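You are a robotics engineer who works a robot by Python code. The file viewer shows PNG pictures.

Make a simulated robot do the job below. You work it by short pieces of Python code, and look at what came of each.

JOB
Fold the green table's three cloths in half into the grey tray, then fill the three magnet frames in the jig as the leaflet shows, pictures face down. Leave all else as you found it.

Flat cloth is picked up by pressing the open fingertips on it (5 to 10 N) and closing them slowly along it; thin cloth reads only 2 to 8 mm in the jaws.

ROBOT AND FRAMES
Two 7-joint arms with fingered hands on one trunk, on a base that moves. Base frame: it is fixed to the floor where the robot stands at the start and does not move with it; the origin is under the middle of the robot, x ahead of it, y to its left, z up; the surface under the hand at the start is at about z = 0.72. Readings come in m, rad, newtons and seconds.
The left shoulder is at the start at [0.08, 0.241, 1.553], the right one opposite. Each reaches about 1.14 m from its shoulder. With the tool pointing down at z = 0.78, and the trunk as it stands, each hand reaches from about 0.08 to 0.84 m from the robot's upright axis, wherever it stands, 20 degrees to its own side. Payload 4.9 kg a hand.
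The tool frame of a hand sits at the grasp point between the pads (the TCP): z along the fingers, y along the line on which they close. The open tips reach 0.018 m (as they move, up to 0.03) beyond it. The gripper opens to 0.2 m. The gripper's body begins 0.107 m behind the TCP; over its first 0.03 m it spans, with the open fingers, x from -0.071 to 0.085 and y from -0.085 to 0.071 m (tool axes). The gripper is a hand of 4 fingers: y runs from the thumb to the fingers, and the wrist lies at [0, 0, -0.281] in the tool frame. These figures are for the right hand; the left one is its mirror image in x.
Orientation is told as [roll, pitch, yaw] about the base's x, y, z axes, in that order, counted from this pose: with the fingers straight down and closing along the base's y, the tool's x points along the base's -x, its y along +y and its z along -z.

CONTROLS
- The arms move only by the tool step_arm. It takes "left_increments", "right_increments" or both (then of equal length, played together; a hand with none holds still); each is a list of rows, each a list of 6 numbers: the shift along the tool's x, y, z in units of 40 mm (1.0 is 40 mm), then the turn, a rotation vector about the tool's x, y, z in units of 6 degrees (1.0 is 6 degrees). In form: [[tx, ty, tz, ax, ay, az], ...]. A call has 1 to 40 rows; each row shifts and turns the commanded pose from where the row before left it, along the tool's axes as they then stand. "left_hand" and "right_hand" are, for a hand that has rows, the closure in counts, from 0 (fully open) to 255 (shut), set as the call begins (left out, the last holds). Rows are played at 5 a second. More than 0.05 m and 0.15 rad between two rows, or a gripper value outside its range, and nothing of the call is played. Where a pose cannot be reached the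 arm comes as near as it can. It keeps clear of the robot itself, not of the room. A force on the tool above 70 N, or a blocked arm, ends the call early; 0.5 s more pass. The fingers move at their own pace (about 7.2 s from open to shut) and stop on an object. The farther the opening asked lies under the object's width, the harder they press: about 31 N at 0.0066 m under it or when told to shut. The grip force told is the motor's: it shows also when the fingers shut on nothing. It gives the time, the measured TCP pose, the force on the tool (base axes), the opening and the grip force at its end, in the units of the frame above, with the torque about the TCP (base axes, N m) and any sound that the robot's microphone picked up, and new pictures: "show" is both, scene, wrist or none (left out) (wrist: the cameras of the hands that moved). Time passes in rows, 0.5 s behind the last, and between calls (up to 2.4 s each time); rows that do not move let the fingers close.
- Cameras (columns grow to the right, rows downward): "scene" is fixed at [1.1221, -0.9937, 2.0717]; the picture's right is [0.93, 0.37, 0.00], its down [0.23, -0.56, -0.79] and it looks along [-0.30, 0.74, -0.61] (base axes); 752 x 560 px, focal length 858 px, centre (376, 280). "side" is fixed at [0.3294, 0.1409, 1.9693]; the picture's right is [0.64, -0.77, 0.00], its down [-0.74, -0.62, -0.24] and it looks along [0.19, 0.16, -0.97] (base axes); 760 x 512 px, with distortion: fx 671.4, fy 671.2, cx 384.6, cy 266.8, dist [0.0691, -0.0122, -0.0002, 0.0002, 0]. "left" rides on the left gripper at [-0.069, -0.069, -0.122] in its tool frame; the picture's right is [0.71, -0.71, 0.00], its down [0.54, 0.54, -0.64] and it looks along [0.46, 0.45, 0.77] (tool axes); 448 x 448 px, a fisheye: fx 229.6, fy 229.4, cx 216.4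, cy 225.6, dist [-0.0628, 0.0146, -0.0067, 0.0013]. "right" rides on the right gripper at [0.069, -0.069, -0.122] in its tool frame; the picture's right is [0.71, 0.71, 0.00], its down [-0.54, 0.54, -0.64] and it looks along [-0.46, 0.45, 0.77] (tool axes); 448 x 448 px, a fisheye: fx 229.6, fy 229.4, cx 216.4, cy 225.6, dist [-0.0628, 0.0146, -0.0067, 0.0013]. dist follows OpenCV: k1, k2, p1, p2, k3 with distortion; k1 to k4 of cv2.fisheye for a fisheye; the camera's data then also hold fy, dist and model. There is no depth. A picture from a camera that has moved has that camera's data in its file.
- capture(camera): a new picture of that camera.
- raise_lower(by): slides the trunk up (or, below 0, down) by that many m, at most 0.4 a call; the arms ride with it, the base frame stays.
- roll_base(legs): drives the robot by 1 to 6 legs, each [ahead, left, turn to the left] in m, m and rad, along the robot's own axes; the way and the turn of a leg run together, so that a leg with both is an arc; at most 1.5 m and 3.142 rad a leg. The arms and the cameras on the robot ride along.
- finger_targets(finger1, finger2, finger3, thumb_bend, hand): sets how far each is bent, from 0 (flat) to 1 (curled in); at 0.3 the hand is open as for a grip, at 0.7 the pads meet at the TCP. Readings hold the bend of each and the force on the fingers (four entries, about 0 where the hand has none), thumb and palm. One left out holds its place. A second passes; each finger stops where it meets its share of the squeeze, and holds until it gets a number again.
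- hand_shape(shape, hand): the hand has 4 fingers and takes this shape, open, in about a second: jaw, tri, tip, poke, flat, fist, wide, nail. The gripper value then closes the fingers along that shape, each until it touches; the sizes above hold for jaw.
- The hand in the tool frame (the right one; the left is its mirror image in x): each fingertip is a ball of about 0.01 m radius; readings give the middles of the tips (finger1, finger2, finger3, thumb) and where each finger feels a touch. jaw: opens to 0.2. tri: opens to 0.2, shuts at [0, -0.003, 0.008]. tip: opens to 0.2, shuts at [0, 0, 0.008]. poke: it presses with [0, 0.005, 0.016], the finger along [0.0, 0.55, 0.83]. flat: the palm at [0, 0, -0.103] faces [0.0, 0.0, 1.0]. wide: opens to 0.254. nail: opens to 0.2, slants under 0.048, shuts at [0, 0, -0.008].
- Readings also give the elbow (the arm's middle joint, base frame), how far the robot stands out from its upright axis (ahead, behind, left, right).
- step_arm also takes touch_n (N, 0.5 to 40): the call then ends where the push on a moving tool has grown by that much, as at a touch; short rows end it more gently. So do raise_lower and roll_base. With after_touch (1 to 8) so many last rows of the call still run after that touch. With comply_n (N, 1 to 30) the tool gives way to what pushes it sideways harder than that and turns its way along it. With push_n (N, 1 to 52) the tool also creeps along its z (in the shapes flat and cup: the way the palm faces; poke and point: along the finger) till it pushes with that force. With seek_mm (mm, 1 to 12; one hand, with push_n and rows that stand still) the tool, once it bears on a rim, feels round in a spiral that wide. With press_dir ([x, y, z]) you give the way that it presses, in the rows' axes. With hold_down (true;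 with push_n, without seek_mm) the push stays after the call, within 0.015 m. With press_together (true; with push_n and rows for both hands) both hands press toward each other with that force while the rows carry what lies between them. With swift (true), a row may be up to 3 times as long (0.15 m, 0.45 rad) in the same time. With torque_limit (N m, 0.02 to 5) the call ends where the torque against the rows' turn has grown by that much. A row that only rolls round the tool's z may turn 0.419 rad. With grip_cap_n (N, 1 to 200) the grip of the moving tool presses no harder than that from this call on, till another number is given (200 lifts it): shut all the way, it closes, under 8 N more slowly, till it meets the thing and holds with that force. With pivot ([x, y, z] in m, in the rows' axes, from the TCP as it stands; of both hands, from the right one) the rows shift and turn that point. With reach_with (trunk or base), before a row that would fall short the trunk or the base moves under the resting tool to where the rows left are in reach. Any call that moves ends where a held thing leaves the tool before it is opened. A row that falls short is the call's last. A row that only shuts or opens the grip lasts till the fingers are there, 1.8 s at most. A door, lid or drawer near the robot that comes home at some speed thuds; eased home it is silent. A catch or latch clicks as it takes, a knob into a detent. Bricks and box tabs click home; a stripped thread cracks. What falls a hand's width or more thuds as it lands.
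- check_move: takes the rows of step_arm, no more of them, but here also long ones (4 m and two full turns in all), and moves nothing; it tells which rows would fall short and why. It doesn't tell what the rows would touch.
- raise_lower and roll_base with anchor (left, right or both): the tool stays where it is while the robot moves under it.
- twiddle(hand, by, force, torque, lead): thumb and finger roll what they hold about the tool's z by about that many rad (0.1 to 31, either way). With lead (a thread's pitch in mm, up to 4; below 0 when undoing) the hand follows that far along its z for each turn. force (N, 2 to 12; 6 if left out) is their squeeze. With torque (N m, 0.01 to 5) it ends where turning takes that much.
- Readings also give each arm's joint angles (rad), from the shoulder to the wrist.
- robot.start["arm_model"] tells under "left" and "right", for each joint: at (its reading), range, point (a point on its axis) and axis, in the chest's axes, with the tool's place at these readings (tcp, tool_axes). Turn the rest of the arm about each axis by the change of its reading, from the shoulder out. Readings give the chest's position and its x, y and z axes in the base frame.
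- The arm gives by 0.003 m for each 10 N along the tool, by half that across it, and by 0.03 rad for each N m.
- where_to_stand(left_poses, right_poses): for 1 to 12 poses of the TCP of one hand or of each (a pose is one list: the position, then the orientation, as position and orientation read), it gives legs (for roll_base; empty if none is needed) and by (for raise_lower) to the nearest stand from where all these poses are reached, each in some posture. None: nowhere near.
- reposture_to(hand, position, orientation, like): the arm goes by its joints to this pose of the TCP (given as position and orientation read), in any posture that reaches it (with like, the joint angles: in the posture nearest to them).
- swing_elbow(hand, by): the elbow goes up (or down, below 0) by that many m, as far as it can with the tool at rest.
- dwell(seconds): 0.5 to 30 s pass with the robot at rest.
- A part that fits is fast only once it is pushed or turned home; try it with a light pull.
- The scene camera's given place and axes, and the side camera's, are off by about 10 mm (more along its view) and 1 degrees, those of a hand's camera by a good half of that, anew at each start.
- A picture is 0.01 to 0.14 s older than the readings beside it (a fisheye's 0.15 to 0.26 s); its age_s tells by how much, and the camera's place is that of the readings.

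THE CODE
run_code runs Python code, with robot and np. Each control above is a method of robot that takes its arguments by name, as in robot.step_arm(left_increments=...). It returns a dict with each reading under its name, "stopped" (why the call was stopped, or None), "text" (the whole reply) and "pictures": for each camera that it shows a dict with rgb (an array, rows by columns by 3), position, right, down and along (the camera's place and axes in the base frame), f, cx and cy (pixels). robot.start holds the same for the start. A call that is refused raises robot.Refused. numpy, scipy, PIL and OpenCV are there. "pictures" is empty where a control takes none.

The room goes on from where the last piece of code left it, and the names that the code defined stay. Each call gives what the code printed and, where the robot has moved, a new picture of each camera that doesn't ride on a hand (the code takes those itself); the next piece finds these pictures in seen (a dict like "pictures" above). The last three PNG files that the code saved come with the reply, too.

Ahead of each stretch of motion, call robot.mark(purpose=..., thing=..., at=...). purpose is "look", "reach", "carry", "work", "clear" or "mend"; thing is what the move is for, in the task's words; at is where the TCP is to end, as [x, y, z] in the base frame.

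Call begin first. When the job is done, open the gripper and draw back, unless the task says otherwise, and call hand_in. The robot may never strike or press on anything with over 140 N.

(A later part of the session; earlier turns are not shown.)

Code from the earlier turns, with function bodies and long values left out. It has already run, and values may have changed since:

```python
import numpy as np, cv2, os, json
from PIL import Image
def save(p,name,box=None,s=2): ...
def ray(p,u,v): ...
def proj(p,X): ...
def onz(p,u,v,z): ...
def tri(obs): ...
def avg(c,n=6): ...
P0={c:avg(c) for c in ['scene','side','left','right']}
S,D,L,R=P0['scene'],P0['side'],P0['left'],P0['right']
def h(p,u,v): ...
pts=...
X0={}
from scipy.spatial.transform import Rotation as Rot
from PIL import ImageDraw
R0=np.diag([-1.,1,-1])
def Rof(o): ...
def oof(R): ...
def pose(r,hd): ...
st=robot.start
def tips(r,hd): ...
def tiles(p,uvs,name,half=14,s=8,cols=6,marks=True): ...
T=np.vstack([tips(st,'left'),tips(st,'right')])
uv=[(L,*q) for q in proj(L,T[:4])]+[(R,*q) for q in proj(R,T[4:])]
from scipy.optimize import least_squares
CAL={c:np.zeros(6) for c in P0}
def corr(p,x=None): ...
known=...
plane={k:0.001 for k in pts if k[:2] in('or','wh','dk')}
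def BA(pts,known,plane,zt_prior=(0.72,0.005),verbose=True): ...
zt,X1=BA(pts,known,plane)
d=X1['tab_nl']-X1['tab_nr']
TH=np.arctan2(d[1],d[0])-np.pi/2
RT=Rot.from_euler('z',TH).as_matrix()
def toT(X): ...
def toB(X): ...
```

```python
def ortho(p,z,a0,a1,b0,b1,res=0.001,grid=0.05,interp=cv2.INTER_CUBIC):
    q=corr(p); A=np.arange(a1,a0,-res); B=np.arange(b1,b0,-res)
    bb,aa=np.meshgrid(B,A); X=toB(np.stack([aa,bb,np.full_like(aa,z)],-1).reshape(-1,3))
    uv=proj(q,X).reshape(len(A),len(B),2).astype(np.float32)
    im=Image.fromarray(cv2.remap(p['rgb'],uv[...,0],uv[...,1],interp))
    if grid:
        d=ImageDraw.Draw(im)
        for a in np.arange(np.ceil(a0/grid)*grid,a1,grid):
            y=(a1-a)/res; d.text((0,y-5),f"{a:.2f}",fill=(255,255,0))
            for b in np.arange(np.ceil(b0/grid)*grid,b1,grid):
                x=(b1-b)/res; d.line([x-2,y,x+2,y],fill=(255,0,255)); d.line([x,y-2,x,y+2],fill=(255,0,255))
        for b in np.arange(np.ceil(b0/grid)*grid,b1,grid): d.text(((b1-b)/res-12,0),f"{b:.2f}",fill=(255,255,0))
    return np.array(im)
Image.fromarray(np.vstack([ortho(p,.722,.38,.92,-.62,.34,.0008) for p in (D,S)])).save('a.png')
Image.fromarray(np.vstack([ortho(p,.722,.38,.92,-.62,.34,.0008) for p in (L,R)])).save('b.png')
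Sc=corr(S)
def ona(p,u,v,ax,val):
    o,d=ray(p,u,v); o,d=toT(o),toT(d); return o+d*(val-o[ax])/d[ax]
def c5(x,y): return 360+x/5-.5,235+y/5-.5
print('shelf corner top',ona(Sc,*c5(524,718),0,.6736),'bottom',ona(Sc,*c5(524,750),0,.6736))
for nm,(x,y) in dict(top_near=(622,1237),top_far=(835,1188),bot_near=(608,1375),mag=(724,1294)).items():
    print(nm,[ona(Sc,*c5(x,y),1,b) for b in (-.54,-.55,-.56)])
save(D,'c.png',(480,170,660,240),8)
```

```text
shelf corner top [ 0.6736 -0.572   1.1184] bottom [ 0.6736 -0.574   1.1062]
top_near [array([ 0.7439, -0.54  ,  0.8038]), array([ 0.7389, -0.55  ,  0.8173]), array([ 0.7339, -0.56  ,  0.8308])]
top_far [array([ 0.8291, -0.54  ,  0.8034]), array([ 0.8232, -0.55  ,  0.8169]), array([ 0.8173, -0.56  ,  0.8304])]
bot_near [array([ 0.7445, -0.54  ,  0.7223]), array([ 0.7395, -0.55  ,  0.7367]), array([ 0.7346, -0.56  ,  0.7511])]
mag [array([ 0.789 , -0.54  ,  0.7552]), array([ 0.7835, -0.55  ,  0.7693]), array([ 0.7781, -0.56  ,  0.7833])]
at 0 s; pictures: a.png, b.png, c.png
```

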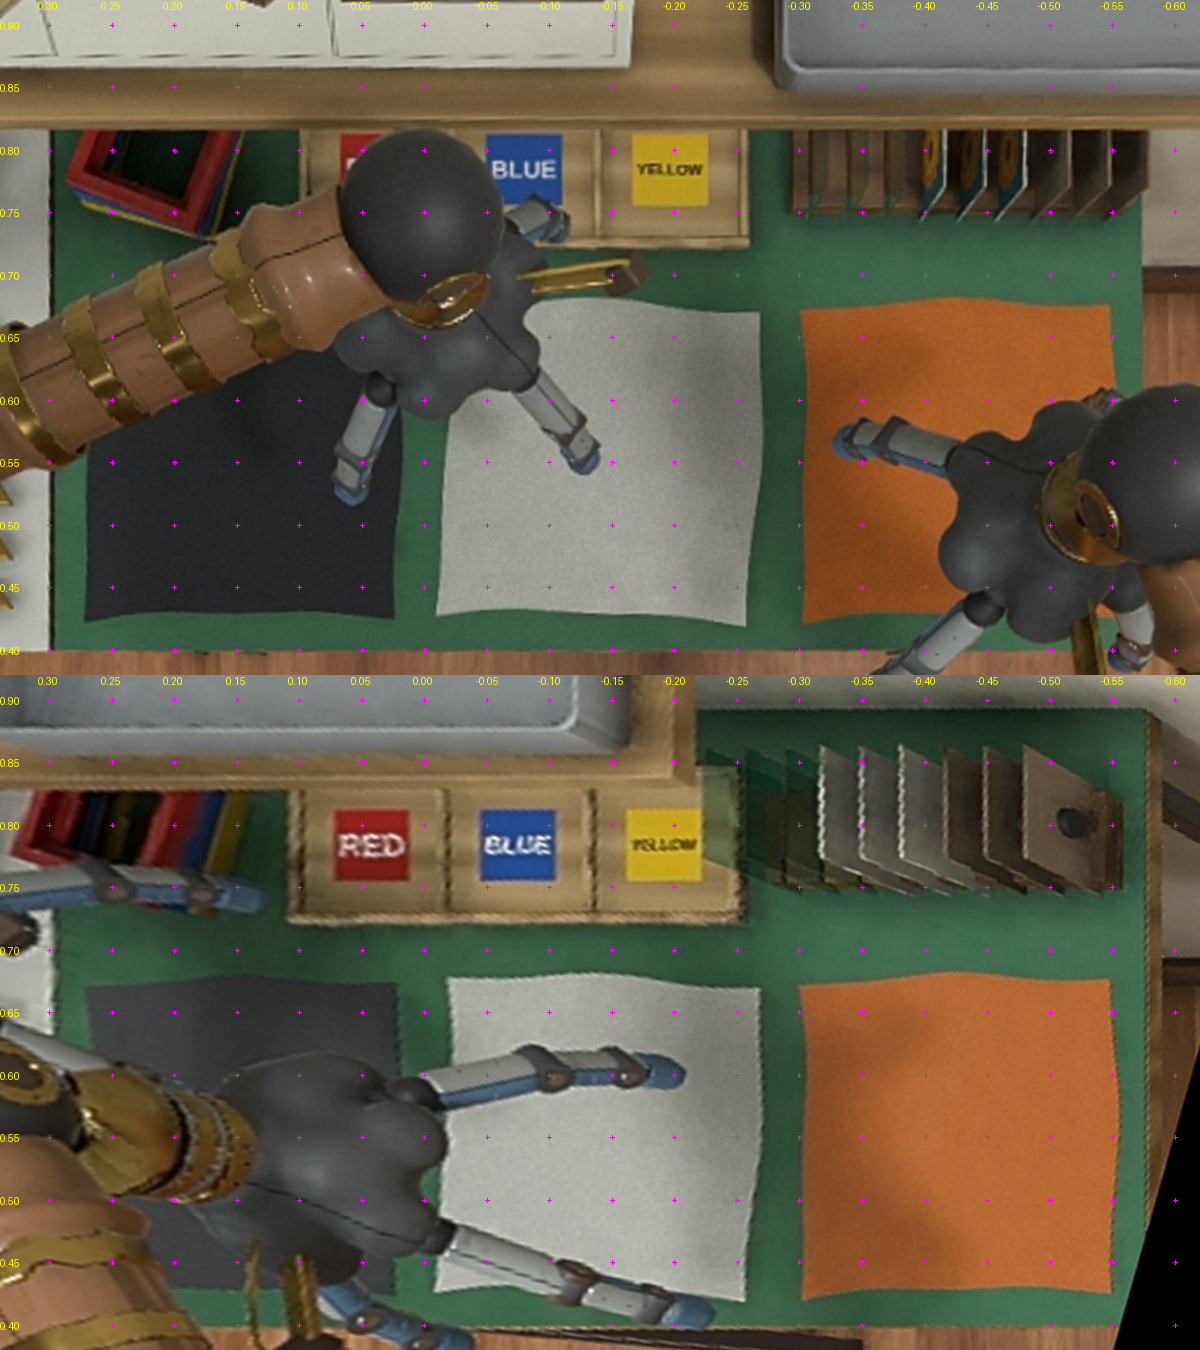

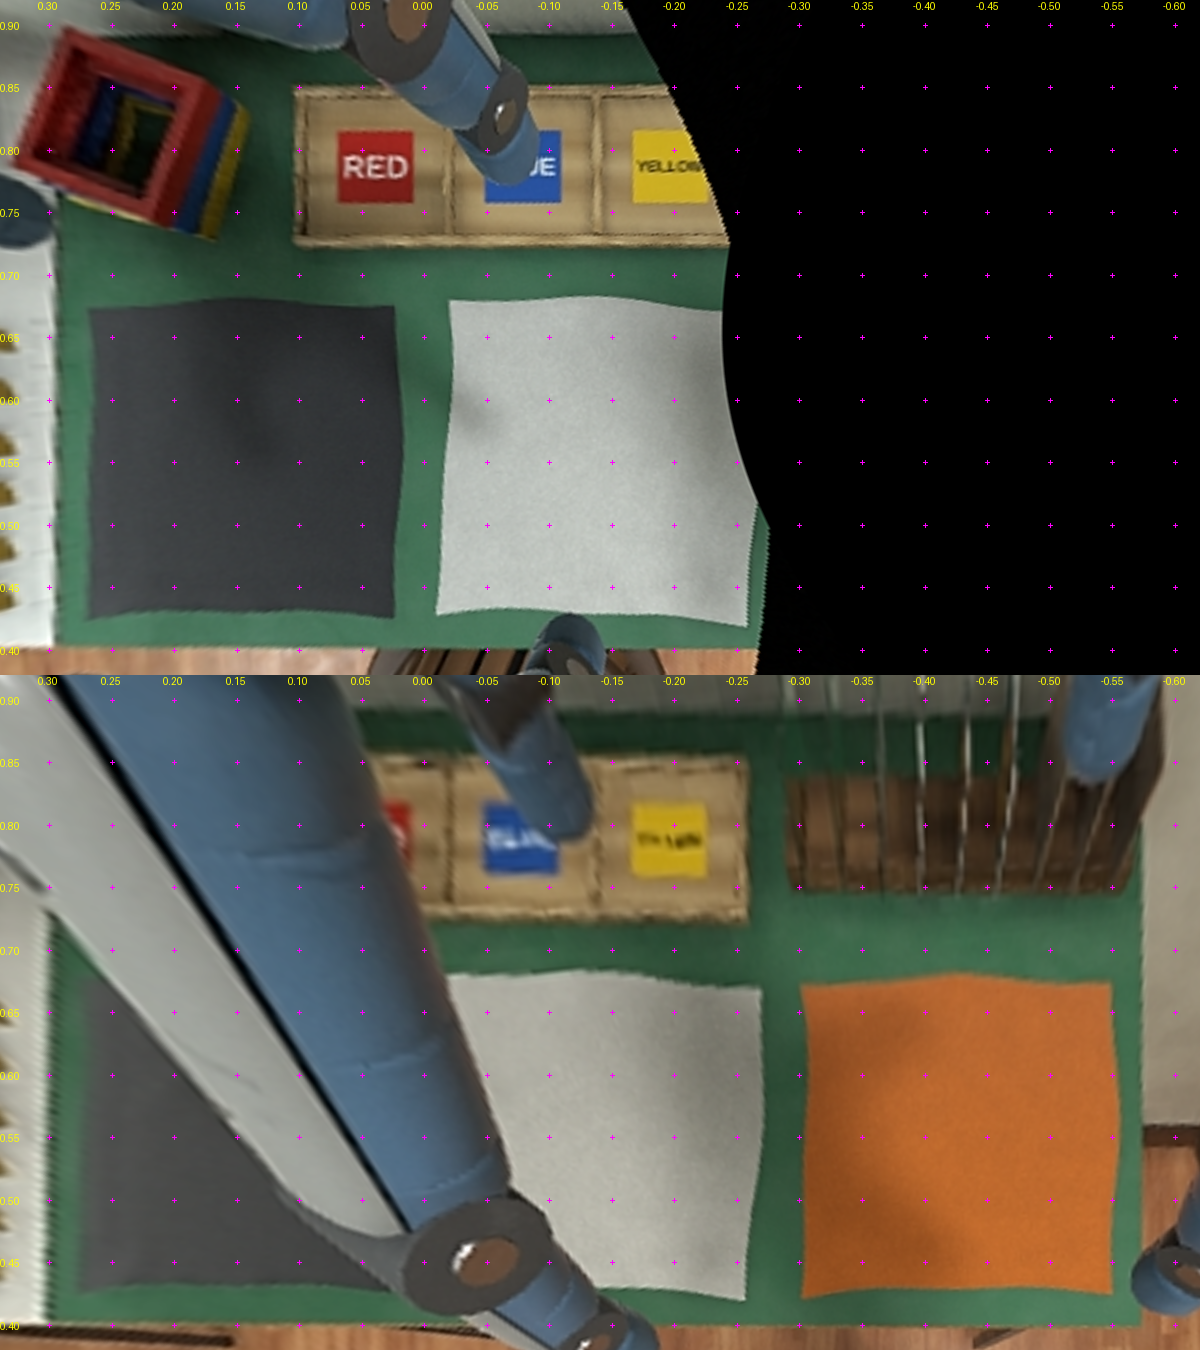

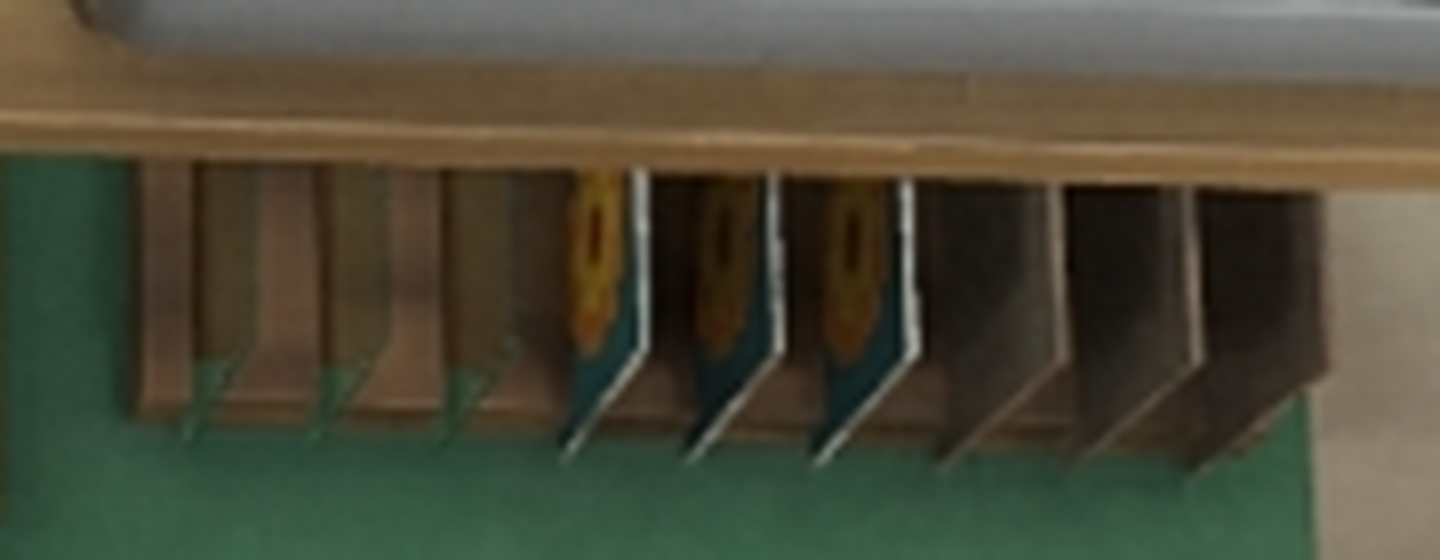

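```python
AM=robot.start['arm_model']
def fk(hd,q):
    m=AM[hd]; Rm=np.eye(3); t=np.zeros(3); P=[]
    for i in range(7):
        pt=np.array(m['point'][i]); ax=np.array(m['axis'][i]); ax=ax/np.linalg.norm(ax)
        P.append(Rm@pt+t)
        Ri=Rot.from_rotvec(ax*(q[i]-m['at'][i])).as_matrix()
        t=t+Rm@(pt-Ri@pt); Rm=Rm@Ri
    return Rm@np.array(m['tcp'])+t, Rm@np.array(m['tool_axes']).T, np.array(P)
def ik(hd,p,Rm,chest,q0,w=0.02):
    # all in table frame; chest=(a,b,z), facing the table
    rg=np.array(AM[hd]['range'])
    def f(q):
        pp,RR,_=fk(hd,q)
        return np.r_[(pp+chest-p)*10,Rot.from_matrix(RR@Rm.T).as_rotvec()*3,w*(q-q0)]
    s=least_squares(f,np.clip(q0,rg[:,0]+.06,rg[:,1]-.06),bounds=(rg[:,0]+.05,rg[:,1]-.05))
    return s.x,np.linalg.norm(s.fun[:6]),fk(hd,s.x)[2]+chest
def rx(d): return Rot.from_euler('x',d,degrees=True).as_matrix()
def ry(d): return Rot.from_euler('y',d,degrees=True).as_matrix()
def rz(d): return Rot.from_euler('z',d,degrees=True).as_matrix()
def Rc(tilt=0,yaw=15): return ry(-tilt)@rz(-90+yaw)@R0     # table frame; y ~ +a
print(Rc(40,0))
for chest in ([-.025,-.15,1.45],[-.025,-.15,1.40]):
  chest=np.array(chest); print(chest)
  for hd,sg in(('left',1),('right',-1)):
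    q=np.array(AM[hd]['at'])
    for nm,p,t in [('wh',(.55,-.138,.74),0),('up',(.55,-.3,1.28),20),('far',(.86,-.41,1.25),40),('end',(.735,-.41,1.145),10),('or',(.55,-.425,.74),0),('dk',(.55,.147,.74),0)]:
        q,e,P=ik(hd,np.array(p)+[0,sg*.1,0],Rc(t),chest,q); print(hd,nm,round(e,3),q.round(2),P[3].round(2))
```

```text
[[-0.      0.766   0.6428]
 [ 1.      0.      0.    ]
 [-0.      0.6428 -0.766 ]]
[-0.025 -0.15   1.45 ]
left wh 0.001 [-0.99  0.19  0.87  1.55 -0.14 -1.68  0.38] [0.14 0.01 1.02]
left up 0.0 [-1.4   1.13  0.99  2.09 -1.24 -1.96 -0.14] [ 0.15 -0.31  1.28]
left far 0.0 [-1.05  1.23  0.98  1.25 -1.03 -1.28  0.28] [ 0.29 -0.27  1.32]
left end 0.0 [-1.08  1.25  1.13  1.22 -1.1  -1.68  0.26] [ 0.28 -0.27  1.33]
left or 0.0 [-1.33  0.82  1.47  1.09 -0.85 -1.32  0.45] [ 0.17 -0.22  1.15]
left dk 0.0 [-0.73  0.48  1.5   1.53 -0.49 -1.57 -0.49] [ 0.24 -0.02  1.06]
right wh 0.0 [ 0.73  0.44 -1.44  1.53  0.44 -1.59  0.44] [ 0.22 -0.49  1.05]
right up 0.0 [ 0.99  1.28 -1.14  2.33  1.29 -1.96  0.88] [ 0.32 -0.74  1.34]
right far 0.0 [ 0.93  1.3  -1.26  1.66  0.9  -1.33  0.37] [ 0.34 -0.72  1.34]
right end 0.0 [ 0.94  1.28 -1.34  1.64  1.19 -1.68  0.35] [ 0.34 -0.72  1.33]
right or 0.0 [ 1.23  0.9  -1.92  1.55  0.87 -1.29  0.28] [ 0.2  -0.7   1.16]
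right dk 0.0 [-0.13  0.91 -1.57  1.01  0.98 -1.24  0.98] [ 0.39 -0.3   1.18]
[-0.025 -0.15   1.4  ]
left wh 0.001 [-0.97  0.2   0.84  1.66 -0.15 -1.8   0.37] [0.14 0.01 0.97]
left up 0.0 [-1.39  1.25  0.95  2.05 -1.34 -1.96 -0.18] [ 0.16 -0.33  1.28]
left far 0.0 [-1.05  1.31  0.99  1.24 -1.09 -1.31  0.26] [ 0.3  -0.27  1.31]
left end 0.0 [-1.09  1.33  1.14  1.22 -1.17 -1.71  0.24] [ 0.29 -0.28  1.31]
left or 0.0 [-1.39  0.89  1.52  1.22 -0.91 -1.39  0.38] [ 0.16 -0.25  1.12]
left dk 0.0 [-0.75  0.56  1.53  1.64 -0.56 -1.65 -0.56] [ 0.25 -0.04  1.02]
right wh 0.0 [ 0.74  0.46 -1.42  1.64  0.46 -1.71  0.46] [ 0.23 -0.5   1.  ]
right up 0.0 [ 0.97  1.39 -1.07  2.3   1.41 -1.96  0.91] [ 0.33 -0.74  1.34]
right far 0.0 [ 0.92  1.38 -1.23  1.65  0.98 -1.36  0.38] [ 0.35 -0.72  1.33]
right end 0.0 [ 0.93  1.36 -1.31  1.64  1.27 -1.7   0.37] [ 0.34 -0.72  1.32]
right or 0.0 [ 1.24  0.97 -1.91  1.66  0.93 -1.35  0.34] [ 0.2  -0.72  1.14]
right dk 0.0 [-0.07  0.95 -1.58  1.15  1.   -1.33  1.04] [ 0.41 -0.32  1.14]
at 0 s; pictures: none, as the robot has not moved
```

```python
from scipy.spatial.transform import Slerp
from scipy.ndimage import gaussian_filter1d
LAST=[robot.start]; LOG=[]
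def upd(r): LAST[0]=r; return r
def cur(hd):
    p,Rm=pose(LAST[0],hd); return toT(p),RT.T@Rm
def brief(r=None,hs=('left','right')):
    r=r or LAST[0]
    print('t',r['time_s'],'stopped:',r['stopped'])
    for hd in hs:
        p,Rm=pose(r,hd)
        print(' ',hd,'p',toT(p),'z',toT(Rm[:,2]).round(3),'y',toT(Rm[:,1]).round(3),'F',toT(r[hd+'_wrist_force']).round(1),'w',r[hd+'_width'],'g',r[hd+'_grip_force'],'elb',toT(r[hd+'_elbow']).round(2),'q',np.round(r[hd+'_joint angles'],2))
    std=('left_','right_','time_s','trunk travel','robot x','stands out','chest ')
    for l in r['text'].split('\n'):
        if l.strip() and not l.startswith(std): print('  >>',l)
def mark(purpose,thing,at): robot.mark(purpose=purpose,thing=thing,at=[float(x) for x in toB(at)])
def plan(way,step=.035,rot=.11,rnd=.12,ease=True,start=None,nmin=1):
    # way: {hand:[(p,R),...]} in the table frame -> {hand:(rows,poses)}
    hs=list(way); W={hd:[(start or {}).get(hd) or cur(hd)]+[(np.array(p,float),Rm) for p,Rm in way[hd]] for hd in hs}
    n=len(W[hs[0]]); steps=np.broadcast_to(step,(n-1,))
    c=[max(1e-3,max(max(np.linalg.norm(W[hd][i+1][0]-W[hd][i][0])/steps[i],Rot.from_matrix(W[hd][i+1][1]@W[hd][i][1].T).magnitude()/rot) for hd in hs)) for i in range(n-1)]
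    s=np.r_[0,np.cumsum(c)]; tot=s[-1]
    N=max(nmin,int(np.ceil(tot+(1.5 if ease and tot>2 else 0))))
    if ease and N>3:
        v=np.ones(N); v[0]=.4; v[1]=.85; v[-1]=.4; v[-2]=.85
    else: v=np.ones(N)
    u=np.cumsum(v)/v.sum()*tot; u[-1]=tot
    out={}
    for hd in hs:
        sl=Slerp(s,Rot.from_matrix([w[1] for w in W[hd]])); Pw=np.array([w[0] for w in W[hd]])
        poses=[]
        for ui in u:
            wd=min(rnd*10,ui,tot-ui); uu=np.clip(ui+np.linspace(-wd,wd,9),0,tot)
            poses.append((np.array([np.interp(uu,s,Pw[:,k]).mean() for k in range(3)]),sl(uu).mean().as_matrix()))
        out[hd]=(torows(W[hd][0],poses),poses)
    return out
def torows(p0,poses):
    rows=[]; p,Rm=p0
    for p2,R2 in poses:
        rows.append([float(x) for x in np.r_[Rm.T@(p2-p)/.04,Rot.from_matrix(Rm.T@R2).as_rotvec()/np.radians(6)]]); p,Rm=p2,R2
    return rows
def check(pl):
    r=robot.check_move(**{hd+'_increments':pl[hd][0] for hd in pl}); print('CHECK',len(list(pl.values())[0][0]),r['text'][:900]); return r
def play(pl,quiet=False,hold=0,**kw):
    r=upd(robot.step_arm(**{hd+'_increments':pl[hd][0]+[[0]*6]*hold for hd in pl},**kw))
    if not quiet: brief(r,list(pl))
    return r
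def shot(c,n=3):
    p=avg(c,n); p['name']=c; return p
d=toB([-.03,-.15,0])[:2]; th=TH-0.002
v=(th/2)/np.sin(th/2)*Rot.from_euler('z',-th/2-.002).as_matrix()[:2,:2]@d
print(v,th)
mark('reach','white cloth',[.55,-.138,.74])
r=upd(robot.roll_base(legs=[[float(v[0]),float(v[1]),float(th)]])); brief(); print(r['robot x, y, heading'],toT(r['chest position']))
```

```text
[ 0.0203 -0.1544] 0.6563681883509263
t 2.4 stopped: None
  left p [0.4556 0.1827 0.9343] z [-0.002 -0.003 -1.   ] y [ 0.005  1.    -0.003] F [ 0.3 -0.7 -0.3] w 0.2 g 0.1 elb [0.08 0.37 1.2 ] q [-1.53 -0.69  1.2   2.01  0.64 -1.69  2.09]
  right p [ 0.5564 -0.1706  0.9929] z [-0.002 -0.004 -1.   ] y [ 0.005  1.    -0.004] F [0.3 1.9 1.6] w 0.2 g 0.1 elb [ 0.35 -0.53  1.25] q [ 0.56  0.82 -1.56  1.75  0.83 -1.7  -0.44]
[0.0653, -0.1365, 0.651] [-0.0248 -0.1454  1.553 ]
at 2 s; pictures: scene, side
```

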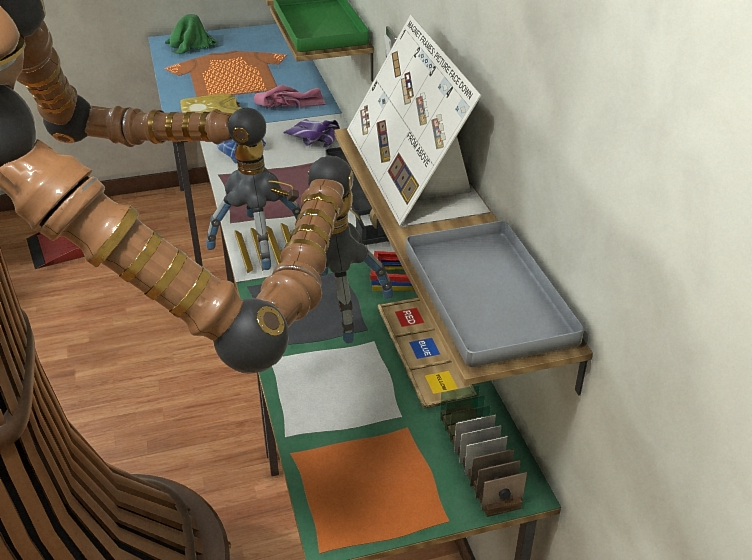

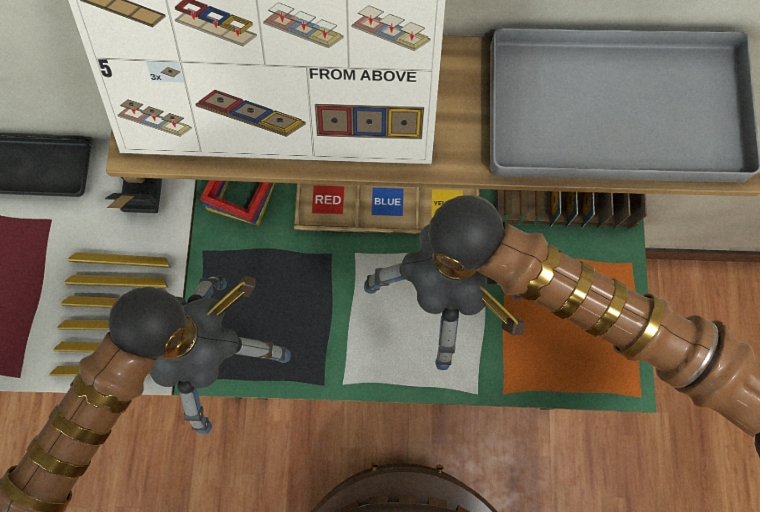

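```python
P1={c:shot(c,5) for c in CAL}; st1=LAST[0]
r=upd(robot.raise_lower(by=-0.07))
r=upd(robot.hand_shape(shape='tip',hand='left'))
r=upd(robot.hand_shape(shape='tip',hand='right')); print(r['text'])
P2={c:shot(c,5) for c in CAL}; st2=r
for yw in (15,-15):
  for half in (.10,.105):
    pl=plan({'left':[((.553,-.143+half,.765),Rc(0,yw))],'right':[((.549,-.143-half,.765),Rc(0,yw))]}); check(pl)
save(np.hstack([P2['left']['rgb'],P2['right']['rgb']]),'a.png',s=2)
save(P2['scene'],'b.png',(150,100,450,420),4)
```

```text
time_s: 5.6
left_position: [0.2494, 0.4226, 0.8645]
left_orientation: [-0.003, 0.002, 0.653]
left_wrist_force: [-0.2, -0.3, 1.1]
left_ft_torque: [0.13, -0.1, 0.11]
left_width: 0.1996
left_grip_force: 0.1
left_shape: tip
left_bend: [0.0, 0.3, 0.0, 0.3]
left_finger forces: [0.0, 0.0, 0.1, 0.0, 0.0, 0.0]
left_fingertips: [[-0.1461, 0.0001, -0.0132], [-0.0002, 0.1095, 0.0079], [0.146, 0.0004, -0.0131], [0.0005, -0.1097, 0.0076]]
left_joint angles: [-1.534, -0.689, 1.204, 2.012, 0.642, -1.693, 2.089]
left_elbow: [-0.16, 0.34, 1.129]
right_position: [0.545, 0.2046, 0.9231]
right_orientation: [-0.002, 0.002, 0.653]
right_wrist_force: [-0.1, -0.1, 0.7]
right_ft_torque: [-0.22, -0.03, -0.08]
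right_width: 0.2
right_grip_force: 0.1
right_shape: tip
right_bend: [0.0, 0.3, 0.0, 0.3]
right_finger forces: [0.1, 0.0, 0.0, 0.0, 0.1, 0.0]
right_fingertips: [[0.1449, 0.0, -0.0121], [-0.0007, 0.1091, 0.008], [-0.1442, -0.0006, -0.0137], [-0.0005, -0.1099, 0.0081]]
right_joint angles: [0.564, 0.822, -1.559, 1.751, 0.831, -1.702, -0.44]
right_elbow: [0.6, -0.208, 1.18]
trunk travel left (down, up): [-0.501, 0.339]
robot x, y, heading: [0.0655, -0.1367, 0.651]
stands out: [0.74, 0.3, 0.61, 0.46]
chest position: [0.0699, -0.1311, 1.4834]
chest axes: [[0.7945, 0.6072, -0.0035], [-0.6072, 0.7945, -0.0011], [0.0022, 0.003, 1.0]]
CHECK 14 every row is in reach
left fingertips at the last pose, as now bent (base frame): [[0.579, 0.215, 0.778], [0.53, 0.391, 0.758], [0.347, 0.392, 0.779], [0.396, 0.216, 0.757]]
right fingertips at the last pose, as now bent (base frame): [[0.467, 0.231, 0.778], [0.649, 0.229, 0.757], [0.698, 0.055, 0.778], [0.516, 0.055, 0.757]]
CHECK 14 every row is in reach
left fingertips at the last pose, as now bent (base frame): [[0.576, 0.219, 0.778], [0.527, 0.395, 0.758], [0.344, 0.396, 0.779], [0.393, 0.22, 0.757]]
right fingertips at the last pose, as now bent (base frame): [[0.47, 0.227, 0.778], [0.652, 0.226, 0.757], [0.701, 0.051, 0.778], [0.519, 0.051, 0.757]]
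CHECK 19 every row is in reach
left fingertips at the last pose, as now bent (base frame): [[0.52, 0.169, 0.779], [0.565, 0.346, 0.758], [0.407, 0.438, 0.779], [0.362, 0.261, 0.758]]
right fingertips at the last pose, as now bent (base frame): [[0.526, 0.277, 0.779], [0.683, 0.185, 0.758], [0.639, 0.009, 0.779], [0.481, 0.101, 0.758]]
CHECK 19 every row is in reach
left fingertips at the last pose, as now bent (base frame): [[0.517, 0.173, 0.779], [0.562, 0.35, 0.758], [0.404, 0.442, 0.779], [0.359, 0.265, 0.758]]
right fingertips at the last pose, as now bent (base frame): [[0.529, 0.273, 0.779], [0.686, 0.181, 0.758], [0.642, 0.005, 0.779], [0.484, 0.097, 0.758]]
at 6 s; pictures: scene, side, a.png, b.png
```

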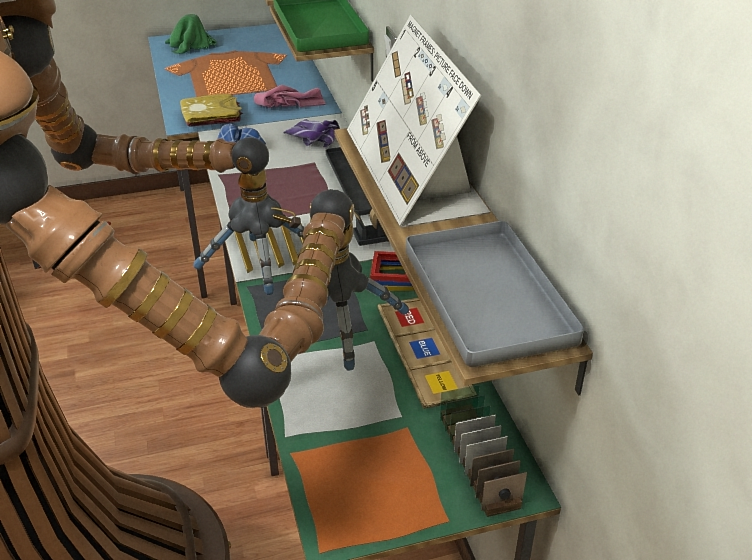

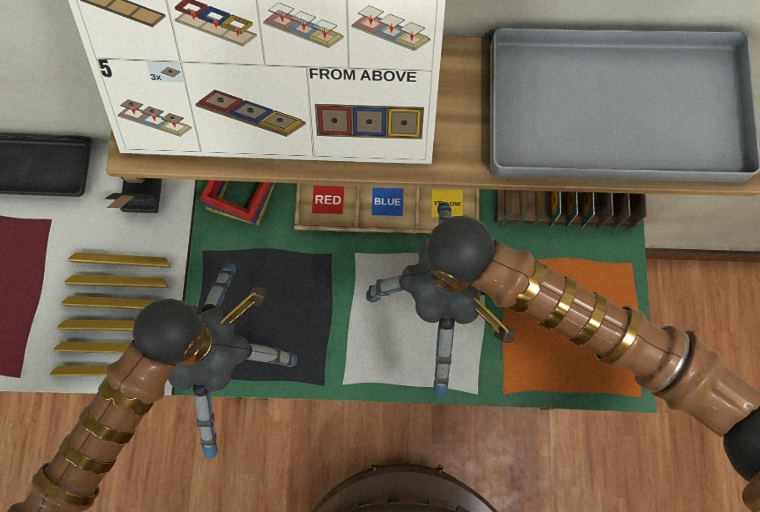

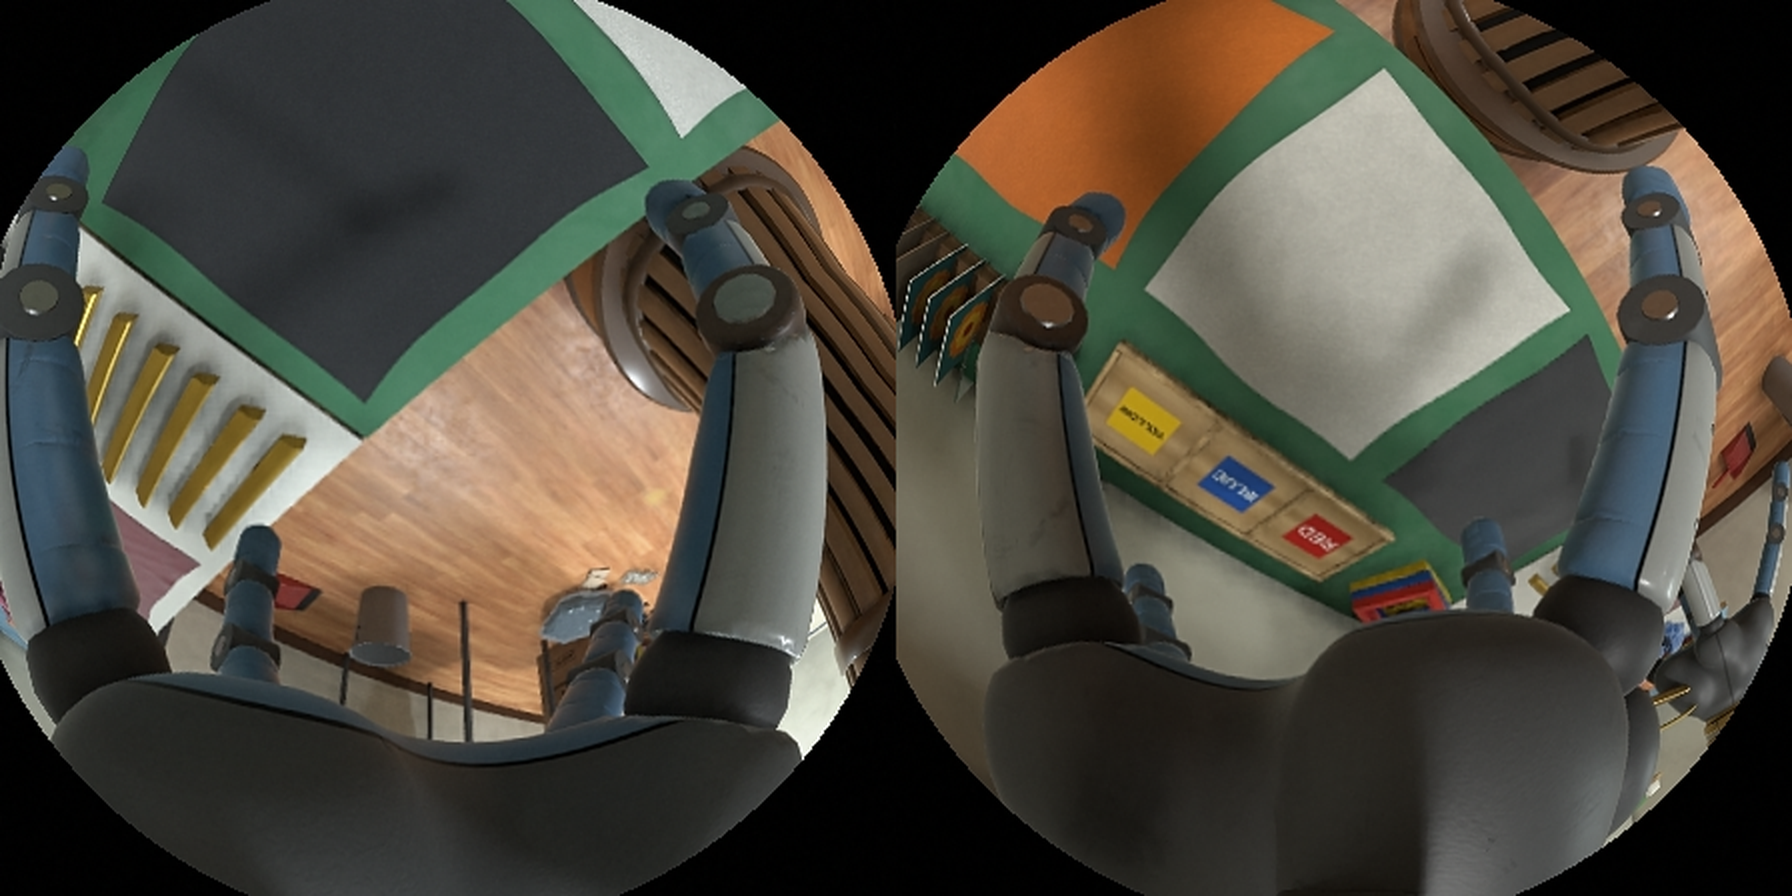

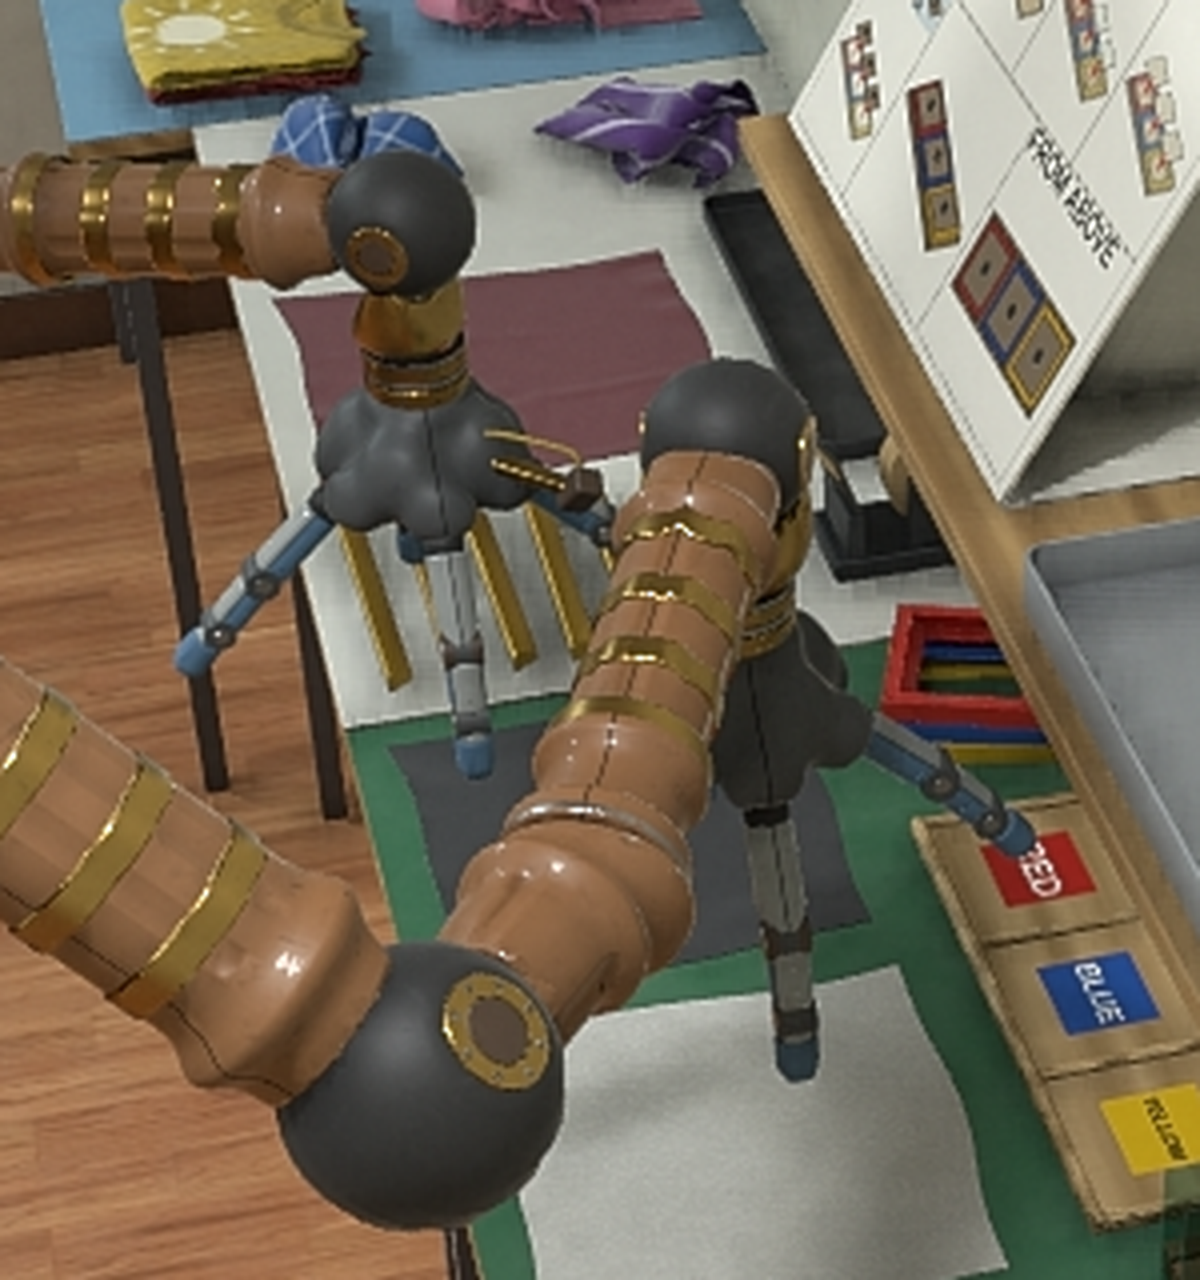

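```python
def handpts(hd,p,Rm,w=.05,side=(.146,-.013)):
    sx=1 if hd=='right' else -1; out=[]
    def seg(a,b,r,n=7): 
        for t in np.linspace(0,1,n): out.append([*(np.array(a)*(1-t)+np.array(b)*t),r])
    for s in(1,-1):
        seg((s*.045,0,-.11),(s*side[0],0,side[1]),.013,10)
        k=(0,s*(w/2+.035),-.035); seg((0,s*.045,-.11),k,.014); seg(k,(0,s*(w/2+.01),.012),.011,5)
    seg((0,0,-.14),(0,0,-.14),.072,1); seg((0,0,-.17),(0,0,-.281),.04,4); seg((0,0,-.281),(0,0,-.281),.047,1)
    seg((sx*.069,-.069,-.122),(sx*.072,-.072,-.135),.018,2)
    o=np.array(out); o[:,:3]=o[:,:3]@Rm.T+p; return o
def gap(pl,ws):
    g=[]
    for i,(l,r) in enumerate(zip(pl['left'][1],pl['right'][1])):
        w=ws[min(i,len(ws)-1)]; A=handpts('left',*l,w); B=handpts('right',*r,w)
        g.append((np.linalg.norm(A[:,None,:3]-B[None,:,:3],axis=2)-A[:,None,3]-B[None,:,3]).min())
    return np.array(g).round(3)
YW=16
pl=plan({'left':[((.555,-.042,.765),Rc(0,YW))],'right':[((.547,-.245,.765),Rc(0,YW))]},step=.02,rot=.065)
print(gap(pl,np.clip(.2-np.arange(40)*.2/36,.045,1)))
if gap(pl,np.clip(.2-np.arange(40)*.2/36,.045,1)).min()>.015:
    r=play(pl,hold=3,left_hand=197,right_hand=197)
    print(r['left_fingertips'],r['right_fingertips'],r['left_bend'])
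    H={c:shot(c) for c in('left','right')}
    save(np.hstack([H['left']['rgb'],H['right']['rgb']]),'a.png',s=2)
```

```text
[0.117 0.116 0.112 0.109 0.108 0.108 0.108 0.107 0.097 0.087 0.078 0.07  0.062 0.055 0.048 0.043 0.038 0.034 0.031 0.029 0.025 0.023]
t 13.5 stopped: None
  left p [ 0.5539 -0.0418  0.7651] z [ 0.001 -0.002 -1.   ] y [0.96  0.281 0.   ] F [ 1.1 -0.1 -0.5] w 0.0454 g 0.0 elb [ 0.14 -0.    1.05] q [-1.12  0.23  1.05  1.54 -0.2  -1.65  0.35]
  right p [ 0.5461 -0.2458  0.7662] z [-0.002  0.007 -1.   ] y [0.96  0.282 0.   ] F [-0.2  0.8  1.6] w 0.0464 g 0.0 elb [ 0.22 -0.5   1.08] q [ 0.78  0.44 -1.49  1.55  0.45 -1.58  0.41]
  >> left joints allow a turn about the tool's z of: [3.491, -3.491]
  >> right joints allow a turn about the tool's z of: [2.793, -4.189]
[[-0.1436, 0.0002, -0.0118], [0.0001, 0.0318, 0.0083], [0.1431, 0.0, -0.0109], [0.0001, -0.0322, 0.0081]] [[0.1459, -0.0001, -0.0138], [0.0, 0.0327, 0.0076], [-0.1456, -0.0001, -0.0115], [0.0001, -0.0323, 0.0075]] [0.0, 0.61, 0.0, 0.61]
at 13 s; pictures: scene, side, a.png
```

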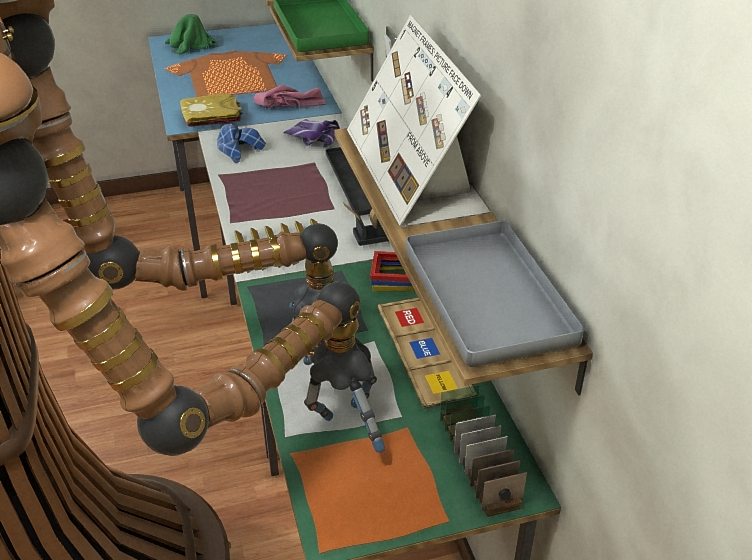

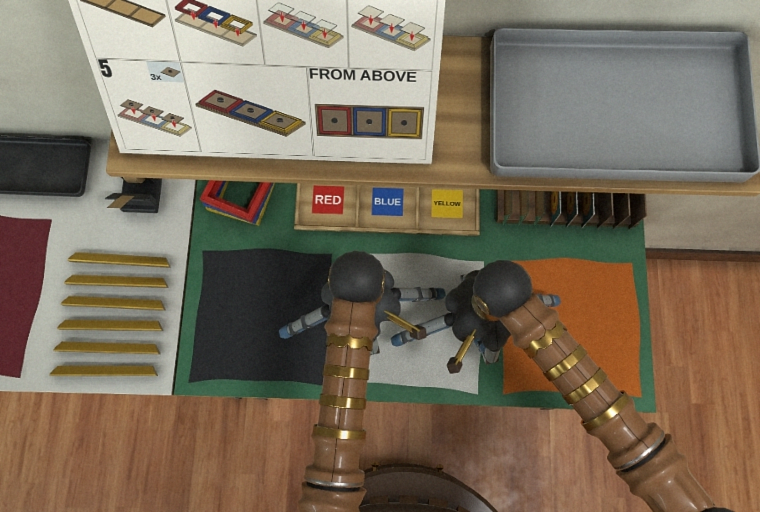

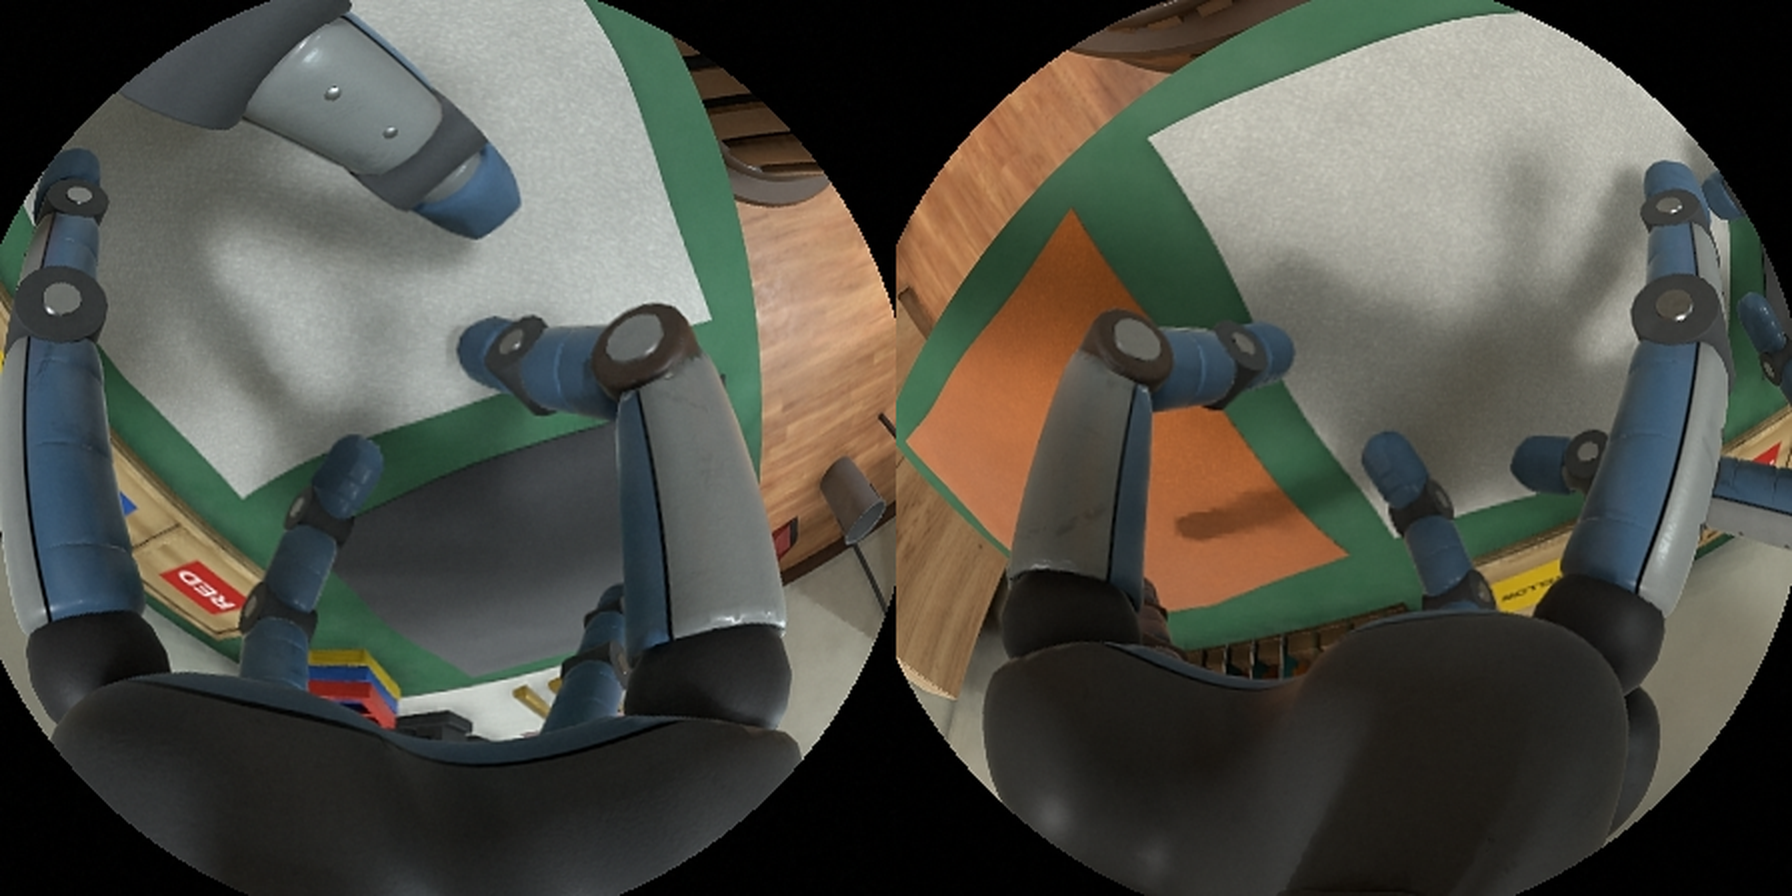

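```python
Z=[0]*6
mark('reach','white cloth',[.551,-.143,.74])
pl=plan({'left':[((.555,-.043,.744),Rc(0,YW))],'right':[((.547,-.244,.744),Rc(0,YW))]},step=.012)
play(pl,quiet=True)
r=upd(robot.step_arm(left_increments=[Z]*5,right_increments=[Z]*5,push_n=7)); brief(); print(r['left_finger forces'],r['right_finger forces'],r['left_fingertips'],r['right_fingertips'])
```

```text
t 15.5 stopped: None
  left p [ 0.5558 -0.0431  0.7401] z [ 0.002  0.001 -1.   ] y [0.962 0.272 0.002] F [1.4 0.8 4.8] w 0.0455 g 0.0 elb [ 0.14 -0.    1.05] q [-1.1   0.24  1.04  1.47 -0.21 -1.59  0.35]
  right p [ 0.5472 -0.2442  0.7399] z [ 0.003 -0.004 -1.   ] y [0.962 0.274 0.002] F [-0.5  1.4  4. ] w 0.0464 g 0.1 elb [ 0.22 -0.49  1.08] q [ 0.75  0.44 -1.48  1.48  0.43 -1.52  0.42]
  >> left joints allow a turn about the tool's z of: [3.491, -3.491]
  >> right joints allow a turn about the tool's z of: [2.793, -4.189]
[0.0, 0.0, 0.0, 0.0, 0.0, 0.0] [0.0, 0.0, 0.0, 0.0, 0.0, 0.0] [[-0.1437, -0.0004, -0.0097], [0.0001, 0.0318, 0.0083], [0.1431, 0.0, -0.0109], [0.0001, -0.0322, 0.0081]] [[0.1459, -0.0001, -0.0138], [0.0, 0.0327, 0.0076], [-0.1456, -0.0001, -0.0115], [0.0001, -0.0323, 0.0075]]
at 16 s; pictures: scene, side
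```

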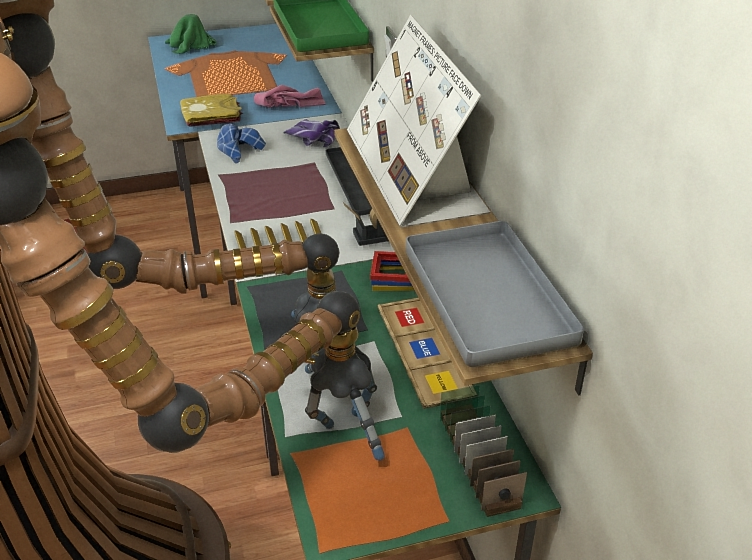

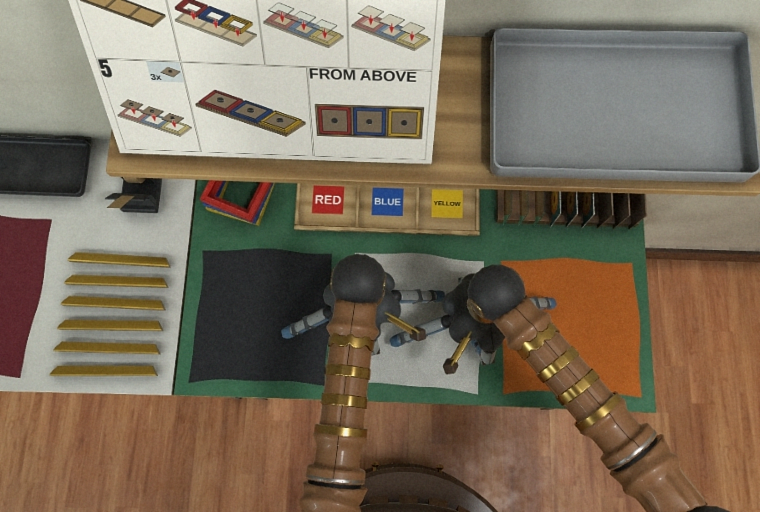

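```python
def both(name='a.png',s=2):
    H={c:shot(c) for c in('left','right')}
    save(np.hstack([H['left']['rgb'],H['right']['rgb']]),name,s=s); return H
r=upd(robot.step_arm(left_increments=[Z]*10,right_increments=[Z]*10,push_n=7,left_hand=255,right_hand=255)); brief(); print(r['left_finger forces'],r['right_finger forces'],r['left_fingertips'],r['right_fingertips'])
H=both()
```

```text
t 17.3 stopped: stopped in row 1 (left hand): the held thing left the tool; the commanded pose is now the measured one
  left p [ 0.5548 -0.0432  0.74  ] z [-0.002 -0.001 -1.   ] y [ 0.962  0.272 -0.002] F [-0.9 -0.5  6.6] w 0.0106 g 0.1 elb [ 0.14 -0.    1.05] q [-1.1   0.24  1.04  1.47 -0.2  -1.59  0.35]
  right p [ 0.5468 -0.2439  0.7399] z [ 0.005 -0.004 -1.   ] y [0.962 0.272 0.004] F [-0.5  0.1  1.2] w 0.0173 g 30.9 elb [ 0.22 -0.49  1.08] q [ 0.75  0.44 -1.48  1.48  0.43 -1.52  0.42]
  >> left joints allow a turn about the tool's z of: [3.491, -3.491]
  >> right joints allow a turn about the tool's z of: [2.793, -4.189]
  >> stopped in row 1 (left hand): the held thing left the tool; the commanded pose is now the measured one
[0.0, 0.1, 0.0, 0.1, 0.1, 0.0] [0.1, 0.0, 0.0, 0.0, 0.1, 0.0] [[-0.1409, 0.0001, -0.009], [0.0002, 0.0185, 0.0072], [0.1465, 0.0001, -0.0128], [-0.0004, -0.0131, 0.0083]] [[0.134, 0.0001, -0.0043], [-0.0003, 0.0055, -0.0029], [-0.1333, 0.0002, -0.0028], [-0.0001, -0.0077, 0.0011]]
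at 18 s; pictures: scene, side, a.png
```

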